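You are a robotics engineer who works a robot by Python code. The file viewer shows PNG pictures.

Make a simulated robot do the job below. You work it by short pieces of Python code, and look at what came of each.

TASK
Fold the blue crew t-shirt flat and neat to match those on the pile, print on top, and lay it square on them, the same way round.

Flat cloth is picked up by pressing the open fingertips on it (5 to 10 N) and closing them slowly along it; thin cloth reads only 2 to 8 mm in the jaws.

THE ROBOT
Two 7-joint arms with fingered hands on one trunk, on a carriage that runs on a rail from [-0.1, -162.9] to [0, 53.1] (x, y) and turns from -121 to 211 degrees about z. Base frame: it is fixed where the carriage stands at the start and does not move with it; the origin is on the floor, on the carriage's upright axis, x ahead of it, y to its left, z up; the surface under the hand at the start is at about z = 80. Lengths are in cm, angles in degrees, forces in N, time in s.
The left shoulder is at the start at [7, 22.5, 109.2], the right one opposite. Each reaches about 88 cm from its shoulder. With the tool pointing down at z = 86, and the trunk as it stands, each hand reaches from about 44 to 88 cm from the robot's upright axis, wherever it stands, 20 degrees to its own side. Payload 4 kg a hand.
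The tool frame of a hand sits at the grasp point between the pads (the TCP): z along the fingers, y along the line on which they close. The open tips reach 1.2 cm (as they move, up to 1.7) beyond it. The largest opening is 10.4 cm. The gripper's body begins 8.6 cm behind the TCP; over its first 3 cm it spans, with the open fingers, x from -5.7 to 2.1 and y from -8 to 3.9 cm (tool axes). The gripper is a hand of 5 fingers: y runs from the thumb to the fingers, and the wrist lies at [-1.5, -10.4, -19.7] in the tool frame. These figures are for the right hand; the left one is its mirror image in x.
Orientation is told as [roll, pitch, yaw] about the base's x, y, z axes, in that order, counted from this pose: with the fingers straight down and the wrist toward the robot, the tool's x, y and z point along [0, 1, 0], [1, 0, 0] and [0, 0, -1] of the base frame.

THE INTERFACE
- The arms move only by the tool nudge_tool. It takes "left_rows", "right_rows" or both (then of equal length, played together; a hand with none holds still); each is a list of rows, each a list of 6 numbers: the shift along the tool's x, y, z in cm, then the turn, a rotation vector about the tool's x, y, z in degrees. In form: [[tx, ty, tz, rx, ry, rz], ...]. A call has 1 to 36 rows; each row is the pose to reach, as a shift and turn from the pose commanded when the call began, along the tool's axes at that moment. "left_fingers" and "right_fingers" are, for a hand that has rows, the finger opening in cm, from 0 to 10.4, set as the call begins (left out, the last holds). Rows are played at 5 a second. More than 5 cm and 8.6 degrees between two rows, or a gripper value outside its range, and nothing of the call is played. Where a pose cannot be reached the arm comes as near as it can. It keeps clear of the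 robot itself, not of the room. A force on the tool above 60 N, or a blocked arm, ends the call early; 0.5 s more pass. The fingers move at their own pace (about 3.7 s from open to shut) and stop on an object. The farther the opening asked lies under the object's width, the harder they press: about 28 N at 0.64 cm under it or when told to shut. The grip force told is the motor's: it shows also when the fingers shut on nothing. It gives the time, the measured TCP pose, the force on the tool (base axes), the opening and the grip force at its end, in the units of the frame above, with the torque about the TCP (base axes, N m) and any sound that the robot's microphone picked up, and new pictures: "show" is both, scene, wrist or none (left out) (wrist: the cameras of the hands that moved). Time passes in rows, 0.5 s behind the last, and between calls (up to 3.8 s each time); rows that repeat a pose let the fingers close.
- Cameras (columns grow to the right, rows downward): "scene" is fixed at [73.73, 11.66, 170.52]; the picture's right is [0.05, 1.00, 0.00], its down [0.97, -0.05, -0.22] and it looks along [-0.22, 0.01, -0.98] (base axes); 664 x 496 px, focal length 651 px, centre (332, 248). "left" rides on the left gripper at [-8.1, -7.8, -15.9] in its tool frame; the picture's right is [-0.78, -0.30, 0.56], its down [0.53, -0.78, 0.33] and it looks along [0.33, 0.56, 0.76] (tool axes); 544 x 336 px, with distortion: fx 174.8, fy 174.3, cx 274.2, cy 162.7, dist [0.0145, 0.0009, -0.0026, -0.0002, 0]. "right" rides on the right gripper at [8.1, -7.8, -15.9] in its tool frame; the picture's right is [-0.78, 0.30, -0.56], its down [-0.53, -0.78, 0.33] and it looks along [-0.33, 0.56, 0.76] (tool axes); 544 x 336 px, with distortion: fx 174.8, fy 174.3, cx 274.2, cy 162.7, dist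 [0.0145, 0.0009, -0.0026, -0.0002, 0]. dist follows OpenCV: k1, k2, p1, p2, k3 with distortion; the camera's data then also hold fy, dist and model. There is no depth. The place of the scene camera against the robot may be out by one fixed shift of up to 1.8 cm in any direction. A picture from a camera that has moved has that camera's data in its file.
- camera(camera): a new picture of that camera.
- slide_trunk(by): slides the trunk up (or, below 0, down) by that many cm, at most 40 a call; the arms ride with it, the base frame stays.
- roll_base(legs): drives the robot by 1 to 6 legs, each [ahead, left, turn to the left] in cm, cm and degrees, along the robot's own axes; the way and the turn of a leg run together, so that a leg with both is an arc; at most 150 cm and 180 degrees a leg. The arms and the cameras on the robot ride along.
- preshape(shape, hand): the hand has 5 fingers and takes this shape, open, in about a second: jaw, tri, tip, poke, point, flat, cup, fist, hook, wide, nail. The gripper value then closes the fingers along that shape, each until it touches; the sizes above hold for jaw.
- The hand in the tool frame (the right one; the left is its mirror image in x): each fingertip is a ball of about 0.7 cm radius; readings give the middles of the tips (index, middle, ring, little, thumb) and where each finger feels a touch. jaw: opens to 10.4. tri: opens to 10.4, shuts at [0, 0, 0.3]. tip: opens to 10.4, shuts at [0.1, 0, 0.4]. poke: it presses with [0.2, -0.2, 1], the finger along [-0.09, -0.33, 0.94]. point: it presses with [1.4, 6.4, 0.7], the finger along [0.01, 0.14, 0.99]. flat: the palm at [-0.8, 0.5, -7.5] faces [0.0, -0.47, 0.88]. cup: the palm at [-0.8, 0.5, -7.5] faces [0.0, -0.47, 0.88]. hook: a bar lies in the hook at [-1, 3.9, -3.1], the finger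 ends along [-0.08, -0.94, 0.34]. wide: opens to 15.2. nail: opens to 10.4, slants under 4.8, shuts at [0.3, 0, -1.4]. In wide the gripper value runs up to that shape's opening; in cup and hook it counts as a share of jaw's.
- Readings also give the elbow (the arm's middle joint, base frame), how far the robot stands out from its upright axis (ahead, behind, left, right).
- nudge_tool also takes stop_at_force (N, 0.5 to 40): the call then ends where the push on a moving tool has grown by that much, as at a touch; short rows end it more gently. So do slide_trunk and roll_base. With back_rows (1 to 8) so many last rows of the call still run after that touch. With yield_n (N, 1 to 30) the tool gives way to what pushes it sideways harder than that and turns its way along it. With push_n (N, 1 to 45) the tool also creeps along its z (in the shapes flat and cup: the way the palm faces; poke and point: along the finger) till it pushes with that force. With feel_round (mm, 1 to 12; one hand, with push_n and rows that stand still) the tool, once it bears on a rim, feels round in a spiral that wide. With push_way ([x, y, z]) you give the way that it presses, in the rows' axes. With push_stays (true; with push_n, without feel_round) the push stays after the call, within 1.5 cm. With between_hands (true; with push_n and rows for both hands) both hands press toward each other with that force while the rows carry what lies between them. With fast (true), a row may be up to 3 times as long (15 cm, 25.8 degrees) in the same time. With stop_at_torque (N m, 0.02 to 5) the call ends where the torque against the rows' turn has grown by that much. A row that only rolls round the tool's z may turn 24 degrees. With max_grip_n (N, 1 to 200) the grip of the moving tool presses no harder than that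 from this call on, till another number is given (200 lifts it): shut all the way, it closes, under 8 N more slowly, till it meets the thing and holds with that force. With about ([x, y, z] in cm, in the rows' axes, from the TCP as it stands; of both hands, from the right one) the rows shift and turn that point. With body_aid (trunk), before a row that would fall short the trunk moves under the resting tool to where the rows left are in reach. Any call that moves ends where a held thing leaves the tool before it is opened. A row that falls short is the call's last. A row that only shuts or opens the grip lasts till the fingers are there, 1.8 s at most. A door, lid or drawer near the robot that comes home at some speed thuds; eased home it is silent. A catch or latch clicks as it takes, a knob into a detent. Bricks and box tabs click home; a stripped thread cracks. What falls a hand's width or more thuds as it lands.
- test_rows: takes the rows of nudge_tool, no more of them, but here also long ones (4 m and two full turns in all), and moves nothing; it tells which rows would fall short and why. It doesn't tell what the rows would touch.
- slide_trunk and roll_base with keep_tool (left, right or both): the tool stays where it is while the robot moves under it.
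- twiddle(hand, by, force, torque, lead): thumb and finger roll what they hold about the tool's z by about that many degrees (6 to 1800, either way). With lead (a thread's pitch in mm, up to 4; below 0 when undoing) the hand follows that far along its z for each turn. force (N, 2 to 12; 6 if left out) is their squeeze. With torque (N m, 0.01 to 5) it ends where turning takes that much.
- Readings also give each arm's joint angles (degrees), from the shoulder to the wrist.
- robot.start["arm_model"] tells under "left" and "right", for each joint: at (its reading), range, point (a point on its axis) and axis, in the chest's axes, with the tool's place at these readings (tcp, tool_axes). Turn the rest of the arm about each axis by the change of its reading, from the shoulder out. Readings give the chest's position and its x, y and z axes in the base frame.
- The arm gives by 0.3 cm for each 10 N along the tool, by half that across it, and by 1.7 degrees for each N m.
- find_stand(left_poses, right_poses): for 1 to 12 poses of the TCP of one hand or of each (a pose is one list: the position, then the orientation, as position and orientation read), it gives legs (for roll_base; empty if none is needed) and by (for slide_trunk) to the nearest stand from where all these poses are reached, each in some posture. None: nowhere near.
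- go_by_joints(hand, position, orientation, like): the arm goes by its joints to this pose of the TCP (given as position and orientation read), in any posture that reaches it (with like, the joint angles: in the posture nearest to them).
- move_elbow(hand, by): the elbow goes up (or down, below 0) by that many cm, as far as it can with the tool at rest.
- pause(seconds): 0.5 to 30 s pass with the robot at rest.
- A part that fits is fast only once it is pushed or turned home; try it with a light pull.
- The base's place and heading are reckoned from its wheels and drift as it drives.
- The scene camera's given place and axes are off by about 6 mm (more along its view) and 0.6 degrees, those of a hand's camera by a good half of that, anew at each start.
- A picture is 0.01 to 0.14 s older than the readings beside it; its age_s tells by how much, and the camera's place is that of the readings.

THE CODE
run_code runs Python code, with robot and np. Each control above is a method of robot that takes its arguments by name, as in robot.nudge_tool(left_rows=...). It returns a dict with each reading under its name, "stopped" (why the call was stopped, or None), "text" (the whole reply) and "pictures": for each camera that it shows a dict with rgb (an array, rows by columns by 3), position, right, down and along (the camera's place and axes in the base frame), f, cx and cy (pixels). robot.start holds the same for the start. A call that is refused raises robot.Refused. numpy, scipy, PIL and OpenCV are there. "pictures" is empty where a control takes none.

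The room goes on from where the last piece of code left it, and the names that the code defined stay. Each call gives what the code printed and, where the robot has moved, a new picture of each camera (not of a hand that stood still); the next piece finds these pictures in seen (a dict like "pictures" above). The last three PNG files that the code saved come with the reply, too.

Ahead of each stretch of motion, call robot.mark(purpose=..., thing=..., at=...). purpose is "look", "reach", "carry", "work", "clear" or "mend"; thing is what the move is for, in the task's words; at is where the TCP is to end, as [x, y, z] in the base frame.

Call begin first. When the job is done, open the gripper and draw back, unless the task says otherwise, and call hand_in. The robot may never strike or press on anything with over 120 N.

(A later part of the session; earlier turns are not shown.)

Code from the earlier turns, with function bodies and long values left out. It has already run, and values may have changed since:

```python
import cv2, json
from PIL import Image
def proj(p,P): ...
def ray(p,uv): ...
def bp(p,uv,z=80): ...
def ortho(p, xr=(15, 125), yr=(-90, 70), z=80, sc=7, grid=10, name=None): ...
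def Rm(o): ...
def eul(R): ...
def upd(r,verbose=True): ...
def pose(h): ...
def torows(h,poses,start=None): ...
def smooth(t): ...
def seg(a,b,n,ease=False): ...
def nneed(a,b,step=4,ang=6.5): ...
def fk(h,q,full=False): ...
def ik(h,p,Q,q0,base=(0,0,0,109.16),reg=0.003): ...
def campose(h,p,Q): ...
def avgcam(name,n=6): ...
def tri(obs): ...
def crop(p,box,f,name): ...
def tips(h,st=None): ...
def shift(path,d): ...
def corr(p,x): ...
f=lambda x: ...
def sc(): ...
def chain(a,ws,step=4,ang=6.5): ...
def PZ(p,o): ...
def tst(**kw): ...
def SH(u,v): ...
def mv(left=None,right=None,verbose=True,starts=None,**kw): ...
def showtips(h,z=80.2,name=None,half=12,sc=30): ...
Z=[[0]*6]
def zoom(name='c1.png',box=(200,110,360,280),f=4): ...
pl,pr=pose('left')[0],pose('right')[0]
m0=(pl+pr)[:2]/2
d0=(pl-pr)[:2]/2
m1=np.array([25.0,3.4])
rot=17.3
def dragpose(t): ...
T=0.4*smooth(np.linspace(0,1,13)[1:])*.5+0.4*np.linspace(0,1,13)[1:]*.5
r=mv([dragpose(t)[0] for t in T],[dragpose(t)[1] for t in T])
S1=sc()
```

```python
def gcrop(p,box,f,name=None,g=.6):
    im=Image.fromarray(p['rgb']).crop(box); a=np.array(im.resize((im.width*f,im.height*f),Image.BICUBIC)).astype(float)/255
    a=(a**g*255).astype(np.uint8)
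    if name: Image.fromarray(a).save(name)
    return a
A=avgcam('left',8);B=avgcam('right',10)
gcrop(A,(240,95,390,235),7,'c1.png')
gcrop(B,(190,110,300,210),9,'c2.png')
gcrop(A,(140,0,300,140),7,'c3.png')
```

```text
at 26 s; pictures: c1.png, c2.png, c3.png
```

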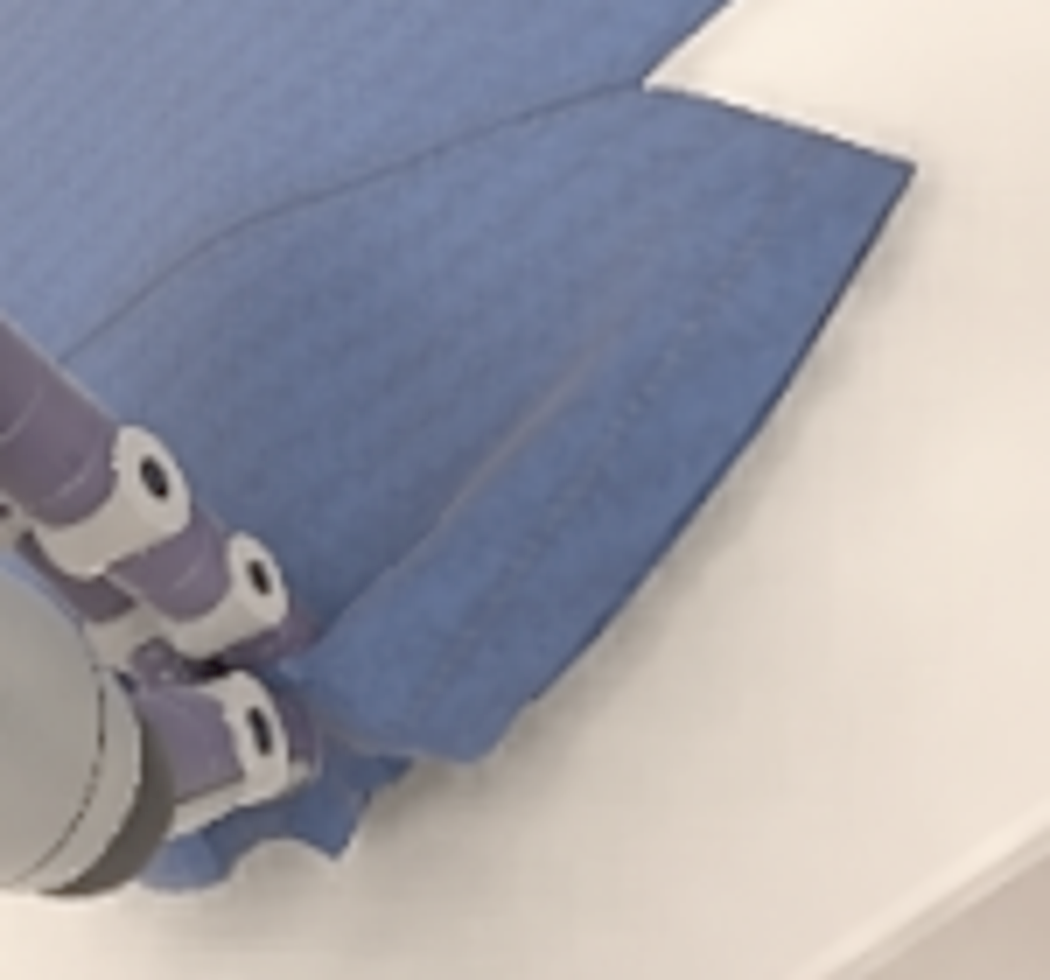

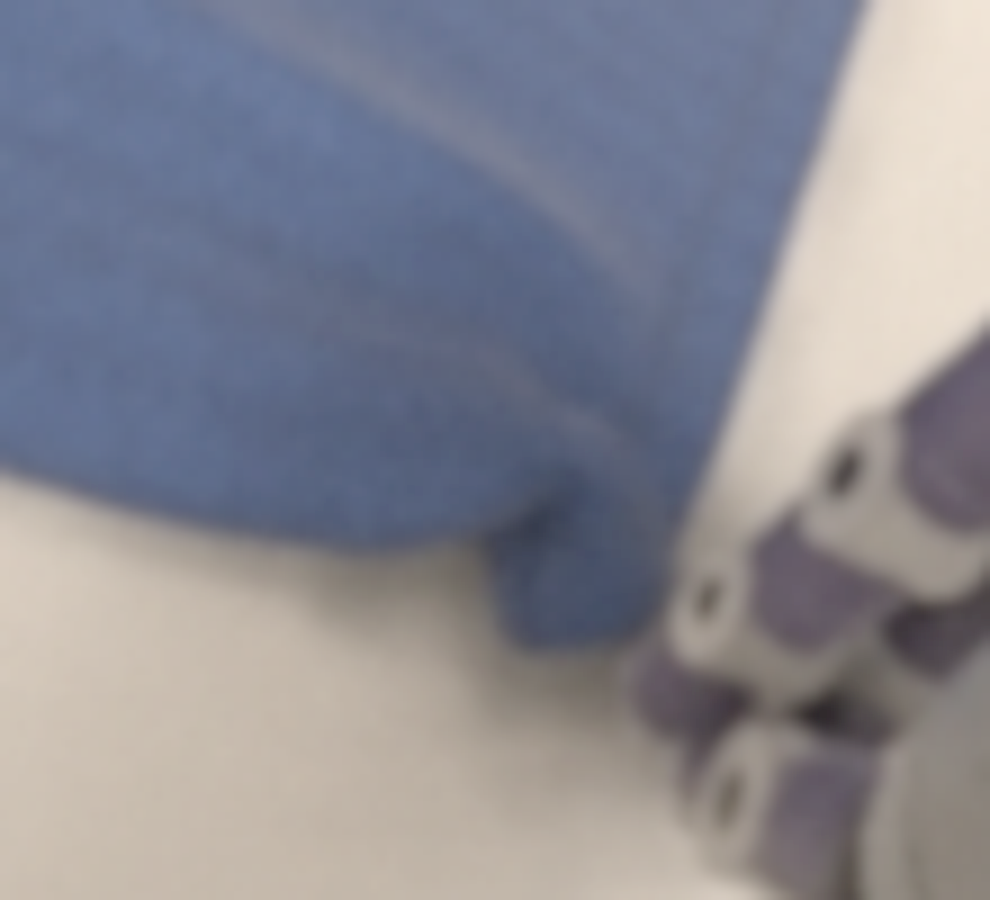

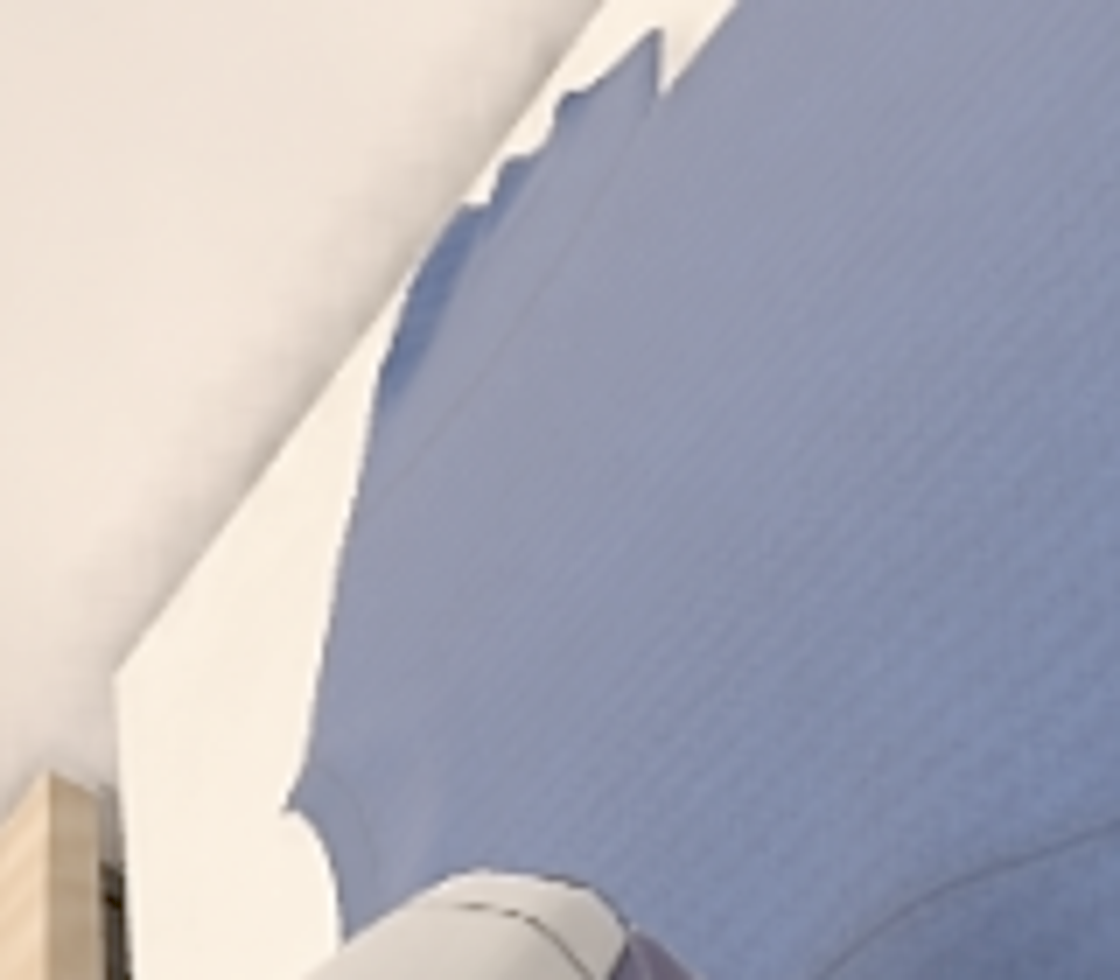

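```python
print('notch',tri([(S1,(165.2,176.3)),(B,(244,168.5))]))
print('tip',tri([(S1,(157.9,167.2)),(B,(247.4,181.3))]))
def mask(p):
    a=p['rgb'].astype(float); return (a[...,2]-a[...,0])/(a.sum(-1)+30)
def edge_at(p,y,z,xr=(36,50)):
    xs=np.arange(*xr,.05);uv=proj(p,np.c_[xs,np.full_like(xs,y),np.full_like(xs,z)]).astype(np.float32)
    v=cv2.remap((p['rgb'][...,0]).astype(np.float32),uv[None,:,0],uv[None,:,1],cv2.INTER_LINEAR)[0]
    g=np.convolve(np.diff(v),np.ones(7),'same'); return round(xs[np.argmin(g)],2)
for y in(10,5,0,-3,-5,-7,-9,-10,-11,-12):
    print(y,[(edge_at(S1,y,z),edge_at(B,y,z)) for z in(80.2,81,82)])
print('far hem',bp(B,(310.5,25.5),80.2))
```

```text
notch (array([ 43.06, -10.77,  81.27]), [array([0.2, 0.1]), array([0.2, 0.1])])
tip (array([ 41.7 , -11.68,  81.28]), [array([1. , 0.3]), array([1.2, 0.5])])
10 [(np.float64(42.25), np.float64(48.15)), (np.float64(42.5), np.float64(47.8)), (np.float64(42.85), np.float64(48.05))]
5 [(np.float64(41.85), np.float64(42.0)), (np.float64(42.15), np.float64(41.7)), (np.float64(42.5), np.float64(41.3))]
0 [(np.float64(41.6), np.float64(41.8)), (np.float64(41.9), np.float64(41.5)), (np.float64(42.25), np.float64(41.1))]
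-3 [(np.float64(41.65), np.float64(41.75)), (np.float64(41.9), np.float64(41.4)), (np.float64(42.25), np.float64(41.05))]
-5 [(np.float64(41.7), np.float64(41.8)), (np.float64(41.95), np.float64(41.5)), (np.float64(42.3), np.float64(41.05))]
-7 [(np.float64(41.75), np.float64(41.95)), (np.float64(42.0), np.float64(41.65)), (np.float64(42.35), np.float64(41.25))]
-9 [(np.float64(41.95), np.float64(42.4)), (np.float64(42.4), np.float64(42.05)), (np.float64(42.7), np.float64(40.75))]
-10 [(np.float64(42.2), np.float64(42.7)), (np.float64(42.5), np.float64(42.45)), (np.float64(42.95), np.float64(41.5))]
-11 [(np.float64(42.45), np.float64(41.5)), (np.float64(42.7), np.float64(41.15)), (np.float64(42.5), np.float64(41.4))]
-12 [(np.float64(41.25), np.float64(42.05)), (np.float64(41.5), np.float64(41.8)), (np.float64(41.85), np.float64(41.55))]
far hem [[ 91.55332047 -19.22983165  80.2       ]]
at 26 s; pictures: none, as the robot has not moved
```

```python
g=np.array([46.4,-8.0])
robot.mark(purpose='mend',thing='blue t-shirt, near hem corner gripped again',at=[*g,81.4])
a=pose('right')
W=chain(a,[PZ([41.5,-13,84.6],[0,0,-9]),PZ([45,-9.5,85],[0,0,-5]),PZ([*g,84],[0,0,-4]),PZ([*g,82.8],[0,0,-4]),PZ([*g,81.9],[0,0,-4])],step=1.8)
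r=mv(right=W,right_fingers=5.0)
r=upd(robot.nudge_tool(right_rows=Z*5,push_n=7,show='wrist'))
print(r['right_fingertips'],r['right_moment'])
Image.fromarray(showtips('right')).save('c3.png')
```

```text
t 28.6 stopped None
  left [37.31, 37.27, 83.03] [0.1, 0.3, -10.4] F [0.2, 0.1, 0.0] w 0.0 g 27.6 q [-8.5, 65.0, -41.0, 100.2, 8.9, -22.1, 55.0]
  right [46.39, -7.93, 81.83] [-0.1, 0.2, -3.7] F [0.0, 0.2, 0.3] w 4.98 g 0.0 q [9.8, 17.7, -49.5, 90.4, -12.6, -62.3, 60.3]
t 30.0 stopped None
  left [37.26, 37.25, 83.05] [0.1, 0.3, -10.4] F [0.4, 0.1, -0.1] w 0.0 g 28.2 q [-8.5, 65.0, -41.0, 100.2, 8.9, -22.1, 55.0]
  right [46.43, -7.98, 81.38] [-0.1, -0.2, -3.8] F [-0.2, -1.0, 6.5] w 4.99 g 0.1 q [9.7, 17.4, -49.4, 89.3, -13.4, -61.2, 60.8]
[[0.61, 3.21, 0.37], [-1.13, 3.19, 0.38], [-2.8, 3.26, 0.05], [-4.17, 3.51, -1.16], [0.01, -3.24, 0.2]] [-0.08, -0.18, -0.05]
at 30 s; pictures: scene, right, c3.png
```

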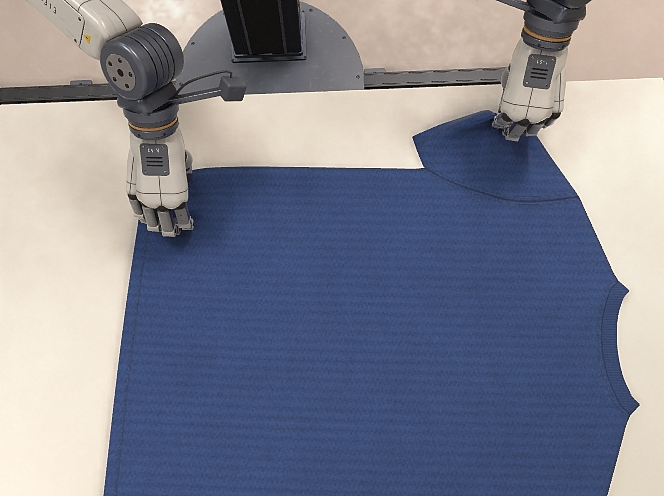

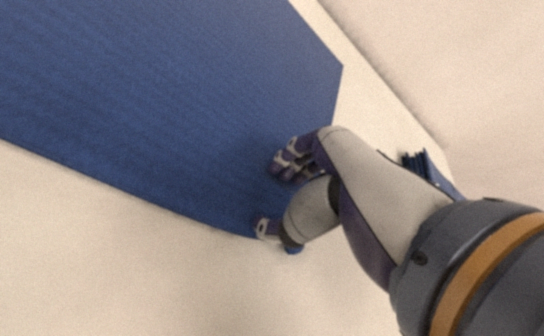

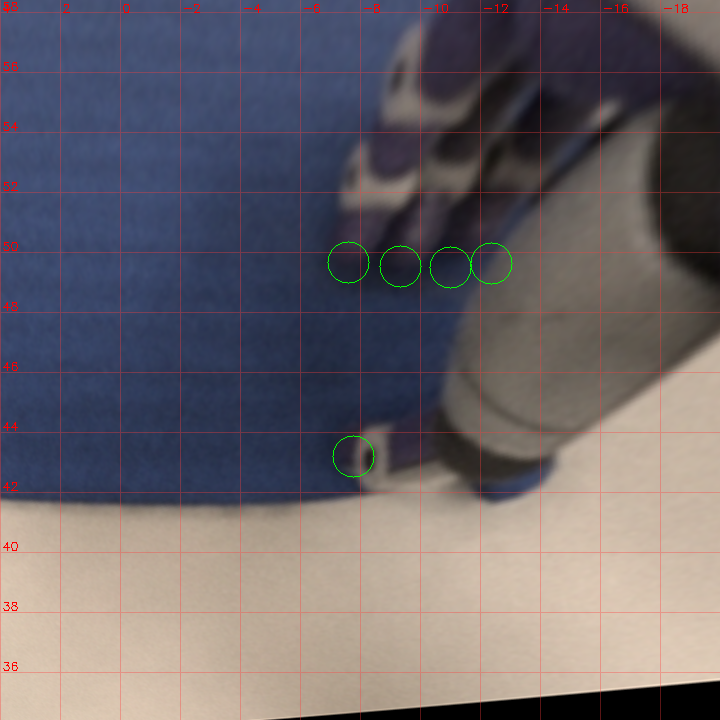

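```python
r=upd(robot.nudge_tool(right_rows=[[0,0,0,-2.0,0,0]]*3,push_n=8))
print(r['right_fingertips'],r['right_moment'])
r=upd(robot.nudge_tool(right_rows=Z*16,push_n=8,right_fingers=0,max_grip_n=7.5,show='wrist'))
print(r['text'])
gcrop(avgcam('right',6),(200,120,340,250),7,'c2.png');
```

```text
t 31.3 stopped None
  left [37.25, 37.26, 83.05] [0.1, 0.3, -10.4] F [0.2, 0.2, -0.1] w 0.0 g 28.1 q [-8.5, 65.0, -41.0, 100.2, 8.9, -22.1, 55.0]
  right [46.39, -7.88, 81.43] [0.1, -1.5, -3.8] F [-0.6, -1.1, 7.4] w 5.02 g 0.0 q [9.0, 17.5, -49.5, 89.6, -15.2, -60.4, 61.9]
[[0.61, 3.21, 0.37], [-1.13, 3.29, 0.4], [-2.8, 3.26, 0.05], [-4.17, 3.51, -1.16], [-0.07, -3.32, 0.26]] [0.0, 0.25, 0.04]
t 36.6 stopped None
  left [37.23, 37.28, 83.07] [0.1, 0.3, -10.4] F [0.0, 0.2, 0.0] w 0.0 g 28.0 q [-8.5, 65.0, -41.0, 100.2, 8.9, -22.1, 55.0]
  right [46.42, -7.83, 81.35] [0.1, -1.7, -3.8] F [-1.0, -0.4, 8.0] w 0.35 g 7.2 q [8.9, 17.3, -49.5, 89.4, -15.6, -60.1, 62.0]
time_s: 36.6
left_position: [37.23, 37.28, 83.07]
left_orientation: [0.1, 0.3, -10.4]
left_ft_force: [0.0, 0.2, 0.0]
left_mean force: [-0.05, 0.31, -0.03]
left_moment: [-0.02, -0.01, -0.02]
left_width: 0.0
left_finger_force: 28.0
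left_shape: jaw
left_fingertips: [[-0.73, 0.32, 0.55], [0.91, 0.34, 0.44], [2.68, -0.06, 0.1], [4.26, 0.12, -1.18], [-0.02, -0.89, 0.39]]
left_joint angles: [-8.5, 65.0, -41.0, 100.2, 8.9, -22.1, 55.0]
left_elbow: [6.2, 52.8, 123.6]
right_position: [46.42, -7.83, 81.35]
right_orientation: [0.1, -1.7, -3.8]
right_ft_force: [-1.0, -0.4, 8.0]
right_mean force: [-0.82, 0.19, 7.83]
right_moment: [0.03, 0.2, 0.03]
right_width: 0.35
right_finger_force: 7.2
right_shape: jaw
right_fingertips: [[0.51, -0.2, 0.18], [-0.97, -0.12, 0.3], [-2.71, -0.14, 0.15], [-4.29, 0.06, -1.19], [0.01, -1.96, 0.28]]
right_joint angles: [8.9, 17.3, -49.5, 89.4, -15.6, -60.1, 62.0]
right_elbow: [13.4, -31.19, 106.9]
right joints allow a turn about the tool's z of: [60.0, -70.0]
trunk travel left (down, up): [-88.7, 5.3]
robot x, y, heading: [0.26, -0.44, -0.0]
stands out: [50.0, 23.0, 75.0, 185.0]
chest position: [-0.11, 0.01, 139.17]
chest axes: [[1.0, 0.0, 0.0009], [0.0, 1.0, -0.0001], [-0.0009, 0.0001, 1.0]]
at 37 s; pictures: scene, right, c2.png
```

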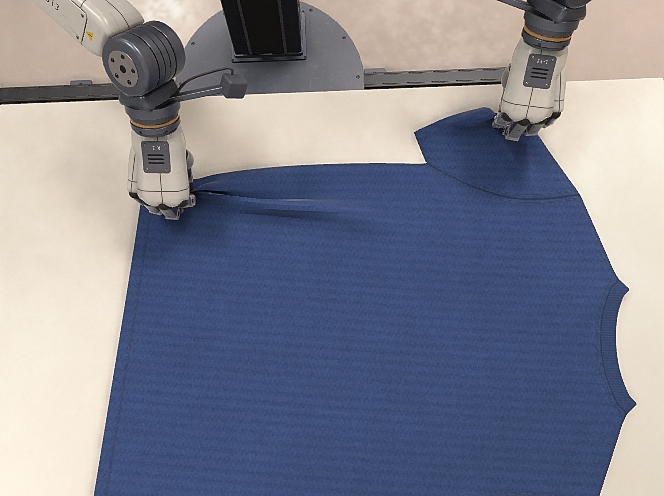

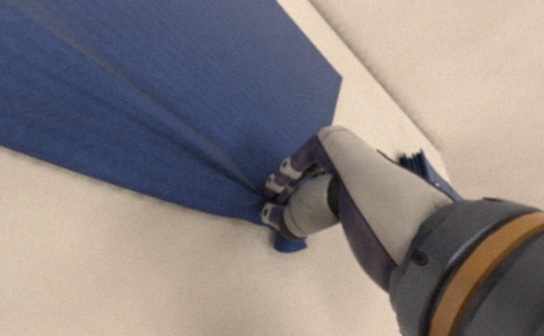

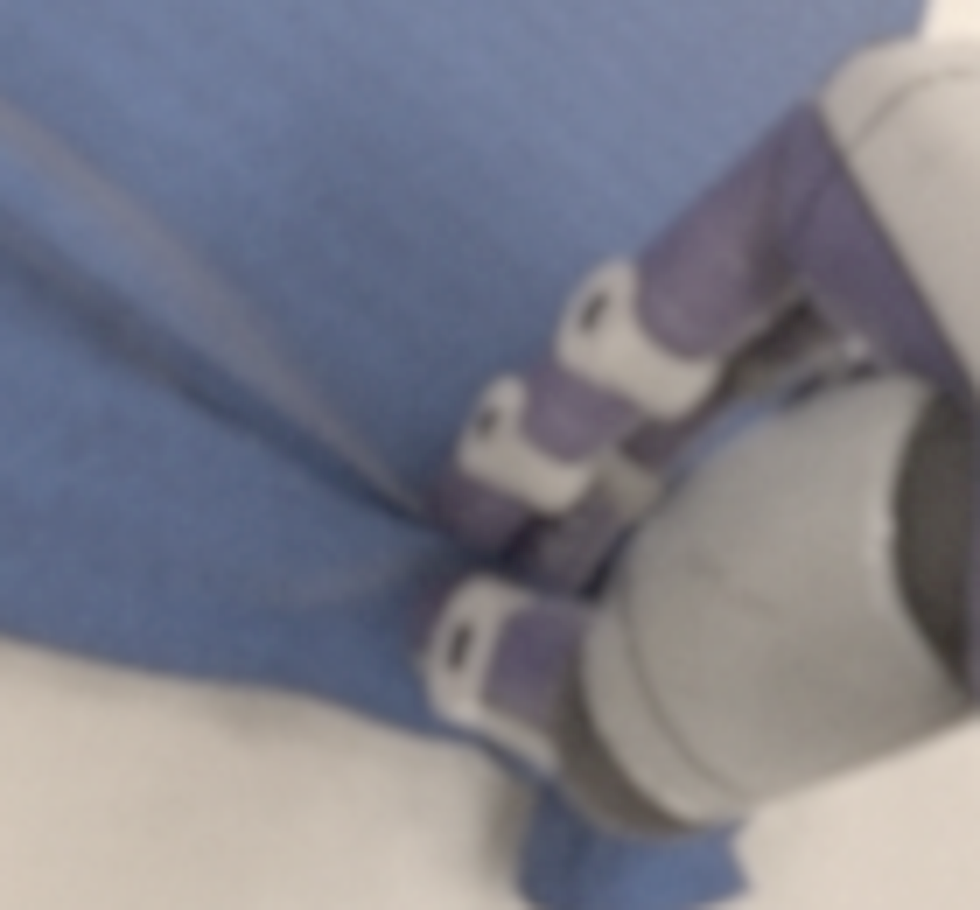

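```python
S2=sc()
for k,v in dict(c1=(629,289),c2=(636,404),sh=(578,195),arm=(427,163),h1=(135,225),h2=(94,495)).items(): print(k,bp(S2,v,80.2)[0][:2].round(1))
print('far hem',bp(avgcam('right'),(342,76.5),80.2))
pl,pr=pose('left')[0],pose('right')[0]
d=np.array([-5.0,-2.5,0])
aL,aR=pose('left'),pose('right')
WL=[(pl+d*t,aL[1]) for t in(0,.05,.2,.45,.7,.9,1)]
WR=[(pr+d*t+[0,0,z],aR[1]) for t,z in zip((0,.05,.2,.45,.7,.9,1),(.5,1.1,1.6,1.8,1.8,1.8,1.8))]
robot.mark(purpose='carry',thing='blue t-shirt, drawn nearer and square to the table',at=list(WL[-1][0]))
r=mv(WL,WR,max_grip_n=12)
print(r['left_fingertips'],r['right_fingertips'])
zoom()
```

```text
c1 [62.1 53.1]
c2 [77.5 51.8]
sh [48.2 47.8]
arm [42.4 26.6]
h1 [ 49.7 -15.3]
h2 [ 85.5 -20. ]
far hem [[ 88.2740363  -20.27274204  80.2       ]]
t 38.5 stopped None
  left [32.26, 34.74, 83.03] [0.2, 0.3, -10.4] F [0.1, 0.2, 0.0] w 0.0 g 12.4 q [-22.3, 63.0, -32.3, 107.2, -3.0, -25.3, 61.5]
  right [41.33, -10.48, 82.75] [0.0, -1.8, -3.9] F [0.4, 0.3, 0.0] w 0.0 g 11.8 q [1.2, 23.5, -48.5, 100.9, -17.8, -62.7, 63.1]
[[-0.8, 0.32, 0.41], [1.17, 0.35, 0.39], [2.68, -0.06, 0.1], [4.26, 0.12, -1.18], [0.09, -0.8, 0.42]] [[0.6, -0.12, 0.23], [-1.09, -0.04, 0.42], [-2.71, -0.14, 0.15], [-4.29, 0.06, -1.19], [0.14, -1.61, 0.28]]
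at 39 s; pictures: scene, right, left, c1.png
```

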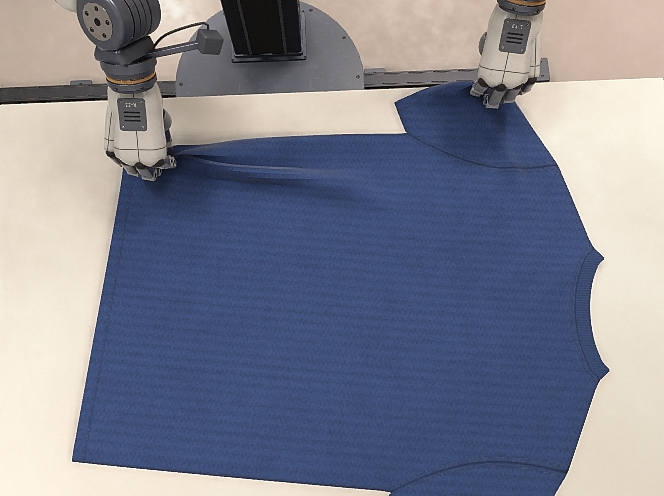

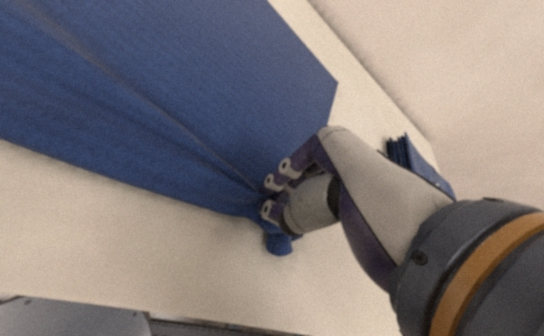

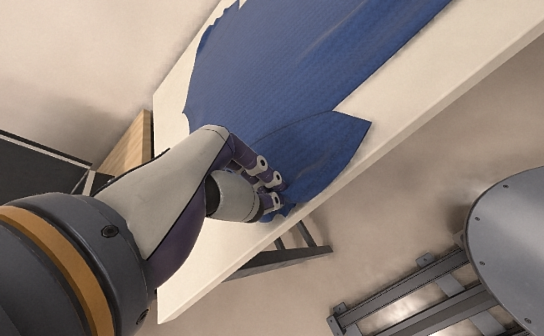

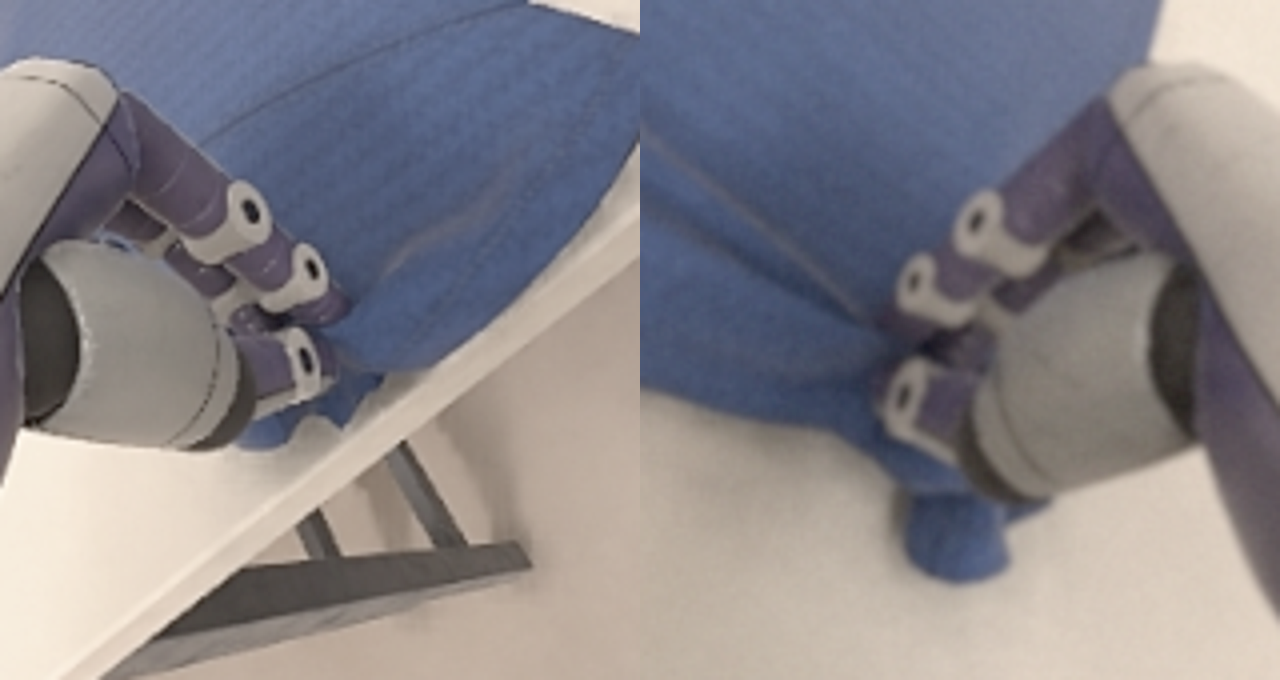

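```python
S3=sc()
kk={k:bp(S3,v,80.2)[0][:2] for k,v in dict(c1=(604,258),c2=(609.5,371),farhem=(72,462),fararm=(390,491.5),farsh=(567,470),sh=(556,165)).items()}
print({k:v.round(1) for k,v in kk.items()})
def fit2(A,B):
    A=np.array(A);B=np.array(B);a=A-A.mean(0);b=B-B.mean(0)
    th=np.arctan2((a[:,0]*b[:,1]-a[:,1]*b[:,0]).sum(),(a*b).sum());R=np.array([[np.cos(th),-np.sin(th)],[np.sin(th),np.cos(th)]])
    t=B.mean(0)-R@A.mean(0); return np.degrees(th),R,t,(A@R.T+t-B).round(1)
# shirt model as (v,u)
MOD=dict(c1=(-7.8,70.2),c2=(7.8,70.2),farhem=(25,0),fararm=(25,41.3),farsh=(21.5,64),sh=(-21.5,64))
th,R,t,res=fit2([MOD[k] for k in kk],list(kk.values()));print(th,t,res)
matL=R.T@(pose('left')[0][:2]-t);matR=R.T@(pose('right')[0][:2]-t);print('held (v,u)',matL,matR)
O2=np.array([50,-23.])
eL=PZ([*(O2+matL),83.2],[0,0,-10.4-th]);eR=PZ([*(O2+matR),82.8],[0,-1.8,-3.9-th])
print(eL[0],eR[0],tst(left=[eL],right=[eR]))
robot.mark(purpose='carry',thing='blue t-shirt, drawn nearer and square to the table',at=list(eL[0]))
r=mv(seg(pose('left'),eL,11,True),seg(pose('right'),eR,11,True))
S4=sc();ortho(S4,xr=(15,92),yr=(-35,62),z=80.2,sc=11,grid=5,name='c2.png');
```

```text
{'c1': array([57.5, 50.3]), 'c2': array([73. , 48.9]), 'farhem': array([ 81.2, -23. ]), 'fararm': array([86.9, 18.3]), 'farsh': array([85.4, 41.6]), 'sh': array([43.6, 45.2])}
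-6.6503296723056256 [ 57.03709749 -20.10692404] [[-0.1  0.3]
 [-0.1 -0.2]
 [ 0.6 -0. ]
 [-0.3 -0.2]
 [ 0.4 -0.6]
 [-0.5  0.8]]
held (v,u) [-30.96218877  51.60845379] [-16.71630223   7.74311421]
[19.03781123 28.60845379 83.2       ] [ 33.28369777 -15.25688579  82.8       ] every row is in reach
t 41.4 stopped None
  left [19.02, 28.6, 83.26] [0.1, 0.1, -3.6] F [0.1, 0.2, -0.3] w 0.0 g 11.7 q [-51.6, 47.3, -18.6, 118.8, -31.2, -32.2, 71.5]
  right [33.28, -15.3, 82.81] [0.0, -1.8, 2.9] F [0.0, -0.2, 0.0] w 0.0 g 12.5 q [-9.7, 37.0, -48.9, 111.9, -20.2, -55.8, 65.6]
at 42 s; pictures: scene, right, left, c2.png
```

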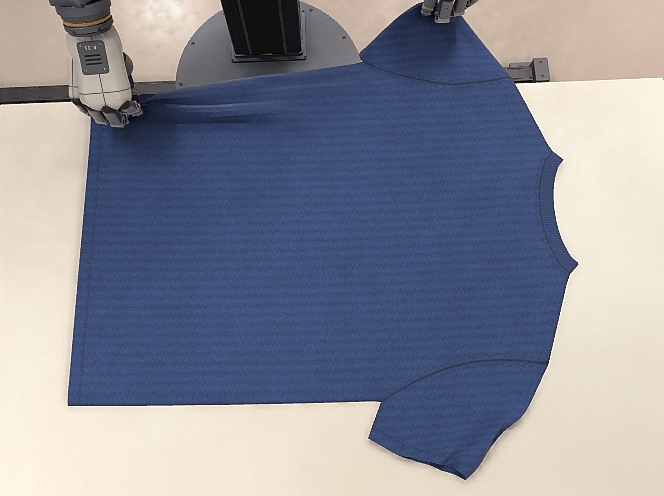

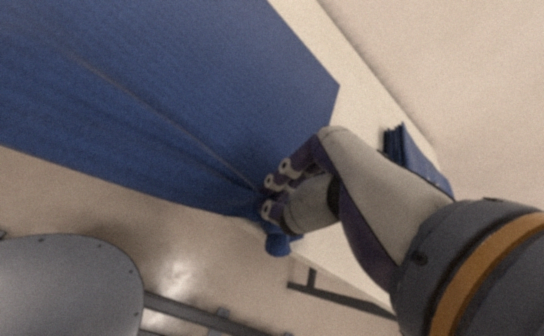

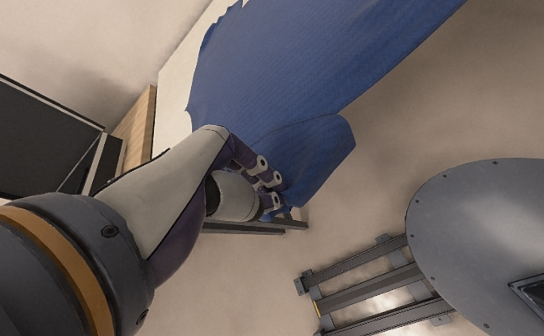

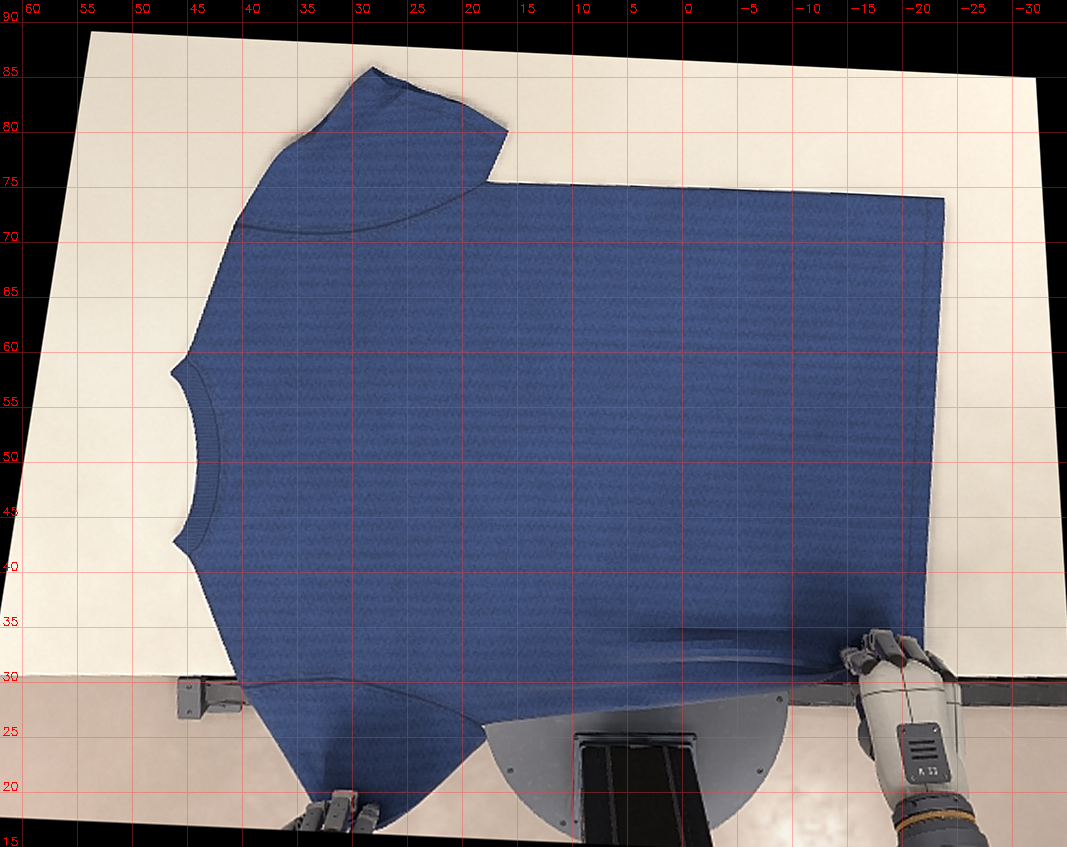

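```python
robot.mark(purpose='mend',thing='blue t-shirt, hem corner: change the deep pinch for an edge grip',at=[26,-19,86])
a=pose('right')
W=[a]*3+chain(a,[PZ([32.5,-15.6,84.5],[0,-4,2]),PZ([29,-17.5,87],[0,-20,0]),PZ([24,-19.5,87],[0,-40,0])],step=2,ang=6)
print(len(W),tst(right=W))
r=mv(right=W,right_fingers=8)
S5=sc();gcrop(S5,(40,20,300,200),5,'c1.png')
B=avgcam('right',6);gcrop(B,(100,60,400,300),4,'c2.png');
```

```text
11 every row is in reach
t 45.2 stopped None
  left [19.04, 28.59, 83.23] [0.0, 0.2, -3.6] F [0.1, 0.2, -0.2] w 0.0 g 12.1 q [-51.5, 47.4, -18.7, 118.8, -31.1, -32.3, 71.4]
  right [23.98, -19.46, 87.03] [-0.4, -39.9, 0.1] F [0.3, 0.0, -0.2] w 8.03 g 0.0 q [-34.6, 39.7, -49.6, 104.1, -101.0, -61.5, 124.1]
at 45 s; pictures: scene, right, c1.png, c2.png
```

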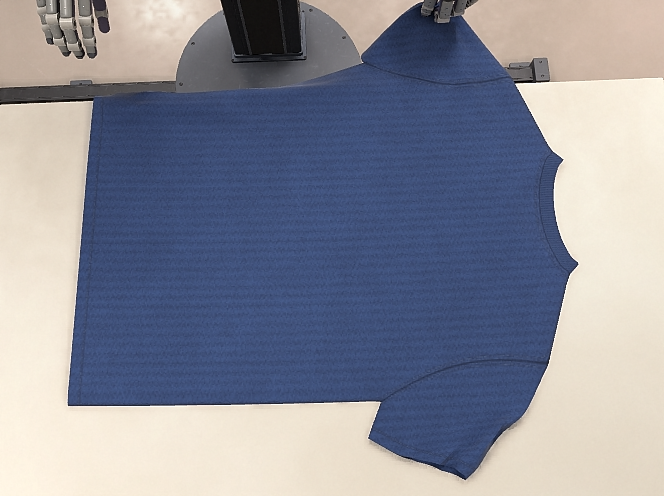

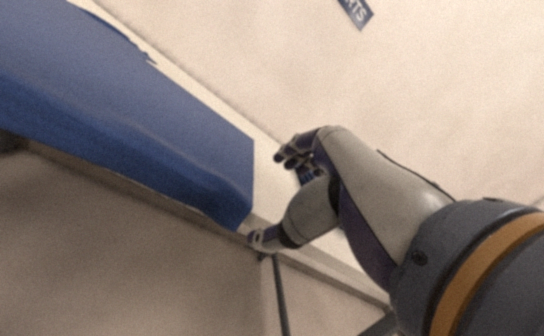

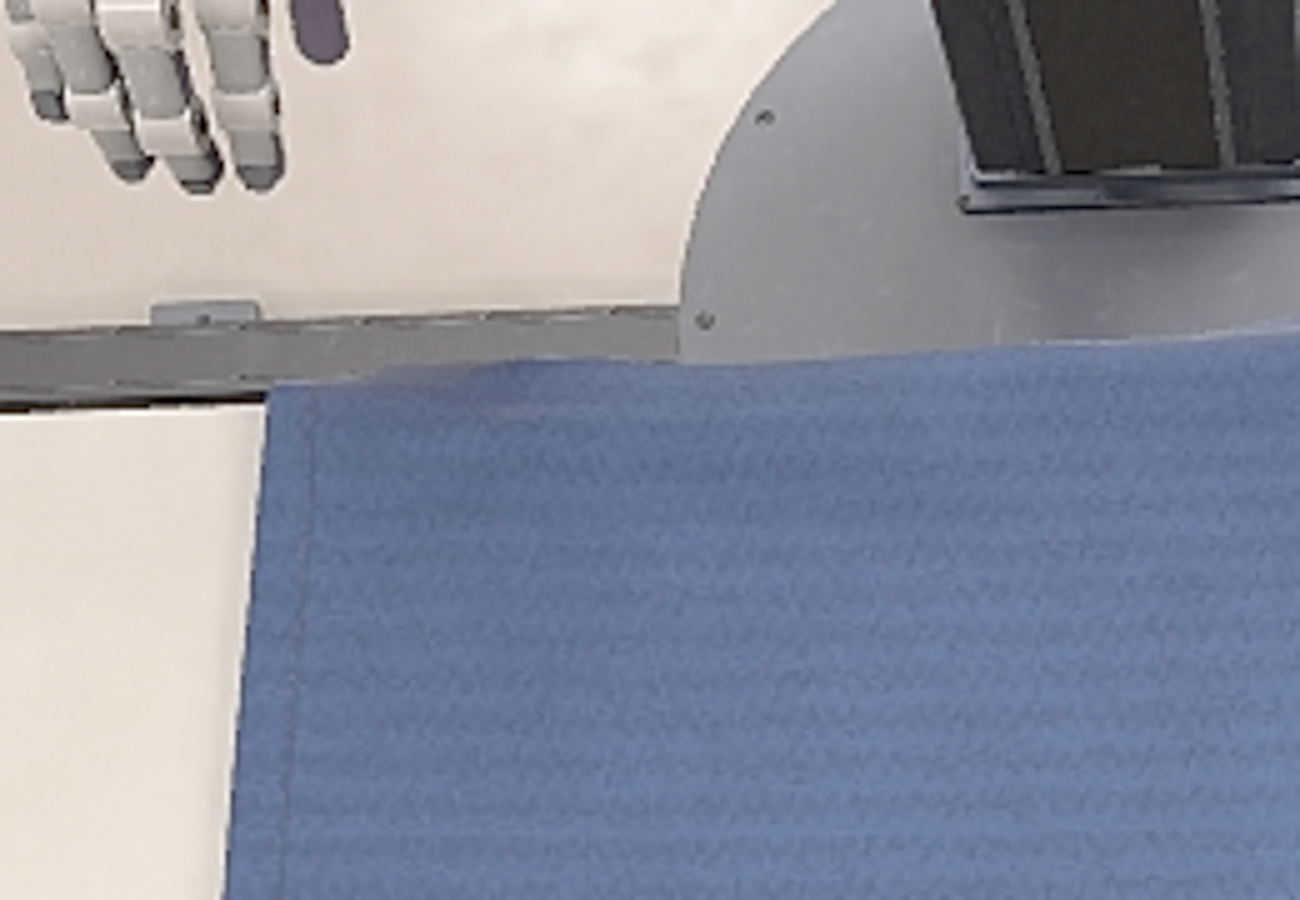

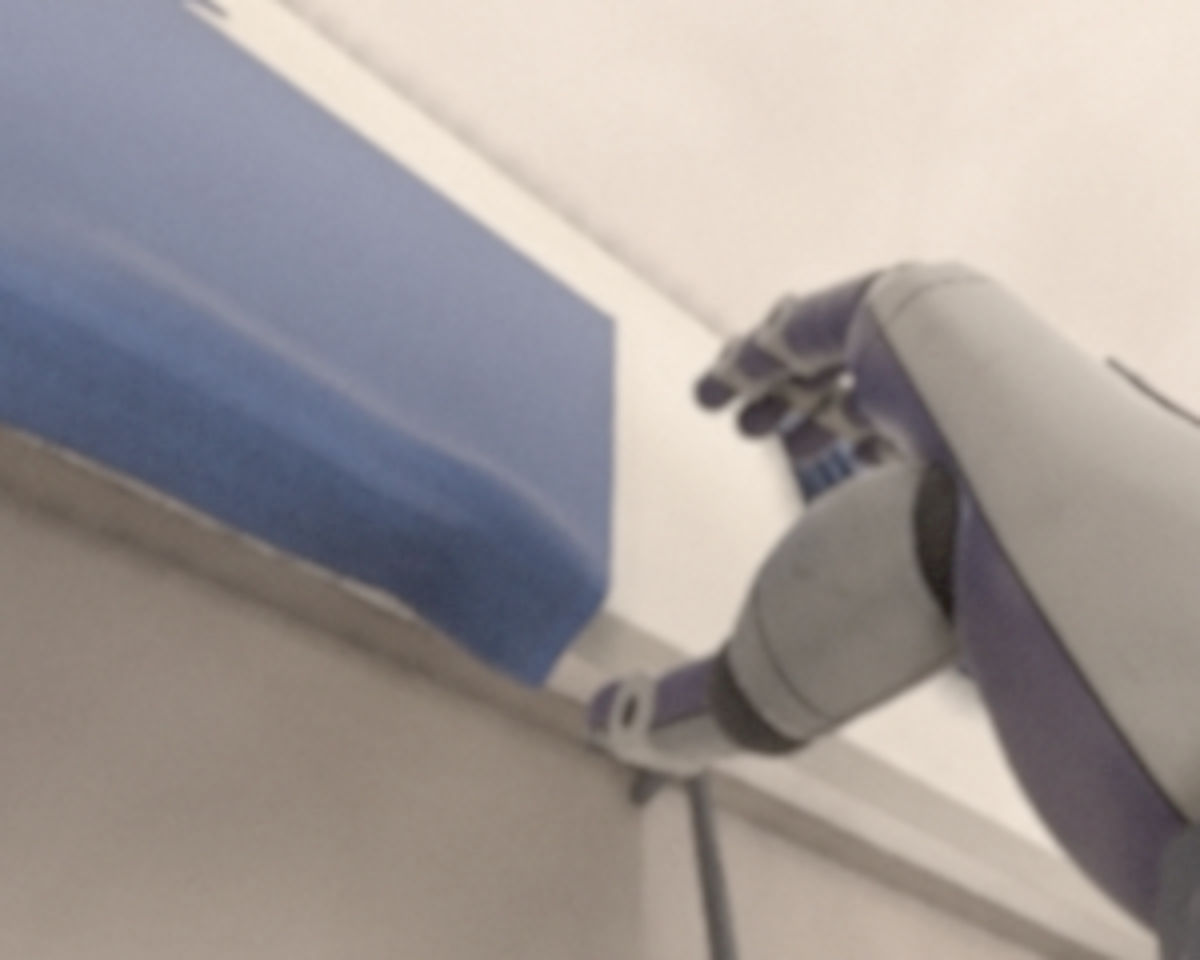

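```python
def arcL(ang,r=16.8): return np.array([36.3-r*np.cos(np.radians(ang)),28.6,80.8+r*np.sin(np.radians(ang))])
W=[PZ(arcL(a,r_),[0,0,-3.6]) for a,r_ in zip((12,20,30,41,52,63,73,81,85),(17.3,17.1,17,16.9,16.8,16.8,16.8,16.8,16.8))]
print(tst(left=W))
robot.mark(purpose='work',thing='blue t-shirt, near side folded in',at=[53.3,28.6,83])
r=mv(left=W)
B=avgcam('right',6);gcrop(B,(0,0,400,300),3,'c2.png');
```

```text
every row is in reach
t 47.6 stopped None
  left [34.82, 28.51, 97.59] [0.0, -0.2, -3.6] F [-0.2, 0.0, -0.1] w 0.0 g 11.9 q [-23.2, 65.8, -19.6, 134.7, 10.4, -54.9, 58.5]
  right [24.02, -19.47, 87.04] [-0.3, -39.9, 0.1] F [0.3, -0.3, 0.1] w 8.03 g 0.1 q [-34.4, 39.7, -49.7, 103.8, -101.1, -61.5, 124.3]
at 49 s; pictures: scene, left, c2.png
```

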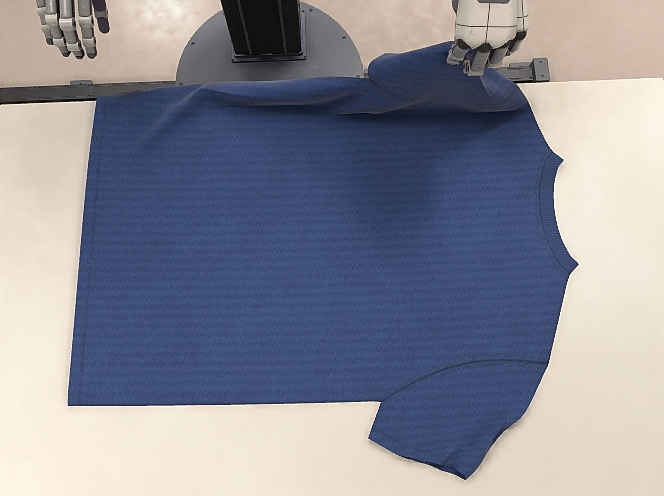

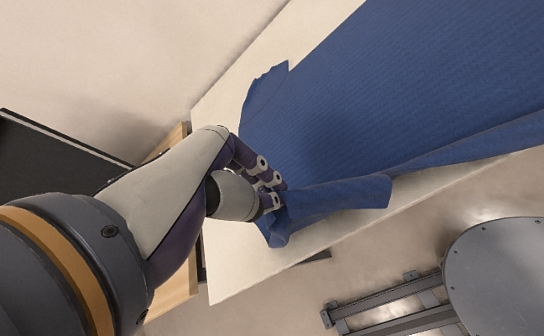

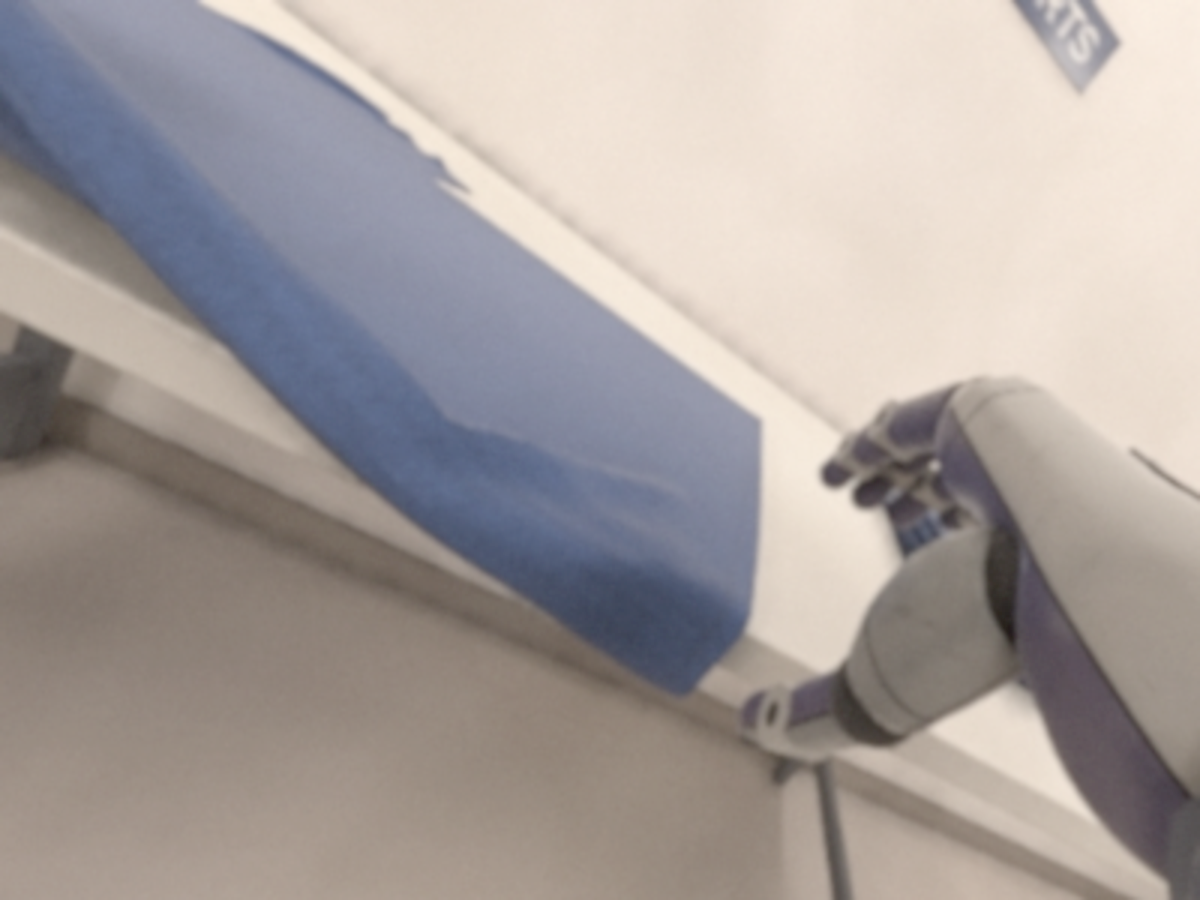

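```python
def bpx(p,uv,x):
    r_=ray(p,uv); t=(x-p['position'][0])/r_[:,0]
    return p['position']+r_*t[:,None]
print(B['position'])
print('table top edge',bp(B,[(255,215),(285,231),(330,259)],80.0).round(2))
for x in(28.5,29.3,30):
    print(x,bpx(B,[(228,231.5),(248.5,208),(200,214),(175,199),(140,175),(100,137),(60,94),(30,66)],x).round(1).tolist())
print('slab bottom',bpx(B,[(0,77),(100,147),(235,220),(300,261)],30).round(1).tolist())
for x in(32,34,36): print('frame',x,bpx(B,[(60,149),(130,184),(60,166),(130,197)],x).round(1).tolist())
gcrop(B,(150,150,350,300),6,'c2.png')
A=avgcam('left',6);gcrop(A,(230,90,544,300),4,'c1.png');
```

```text
[  7.87 -11.29  94.18]
table top edge [[ 30.16 -22.6   80.  ]
 [ 30.18 -28.84  80.  ]
 [ 29.08 -39.5   80.  ]]
28.5 [[28.5, -20.2, 76.5], [28.5, -20.3, 81.6], [28.5, -15.3, 77.2], [28.5, -11.6, 77.6], [28.5, -6.8, 78.5], [28.5, -1.9, 80.6], [28.5, 2.1, 82.7], [28.5, 4.4, 83.7]]
29.3 [[29.3, -20.5, 75.8], [29.3, -20.6, 81.1], [29.3, -15.5, 76.5], [29.3, -11.6, 77.0], [29.3, -6.7, 77.9], [29.3, -1.6, 80.1], [29.3, 2.6, 82.3], [29.3, 5.1, 83.3]]
30 [[30.0, -20.8, 75.2], [30.0, -20.9, 80.6], [30.0, -15.6, 75.9], [30.0, -11.6, 76.4], [30.0, -6.5, 77.4], [30.0, -1.3, 79.6], [30.0, 3.0, 81.9], [30.0, 5.6, 82.9]]
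slab bottom [[30.0, 7.1, 80.4], [30.0, -1.7, 78.4], [30.0, -20.5, 77.7], [30.0, -35.8, 76.0]]
frame 32 [[32.0, 2.5, 74.2], [32.0, -5.6, 73.9], [32.0, 1.8, 71.9], [32.0, -6.5, 71.8]]
frame 34 [[34.0, 3.6, 72.6], [34.0, -5.2, 72.2], [34.0, 2.9, 70.1], [34.0, -6.1, 70.0]]
frame 36 [[36.0, 4.8, 70.9], [36.0, -4.7, 70.5], [36.0, 4.0, 68.2], [36.0, -5.7, 68.1]]
at 49 s; pictures: c2.png, c1.png
```

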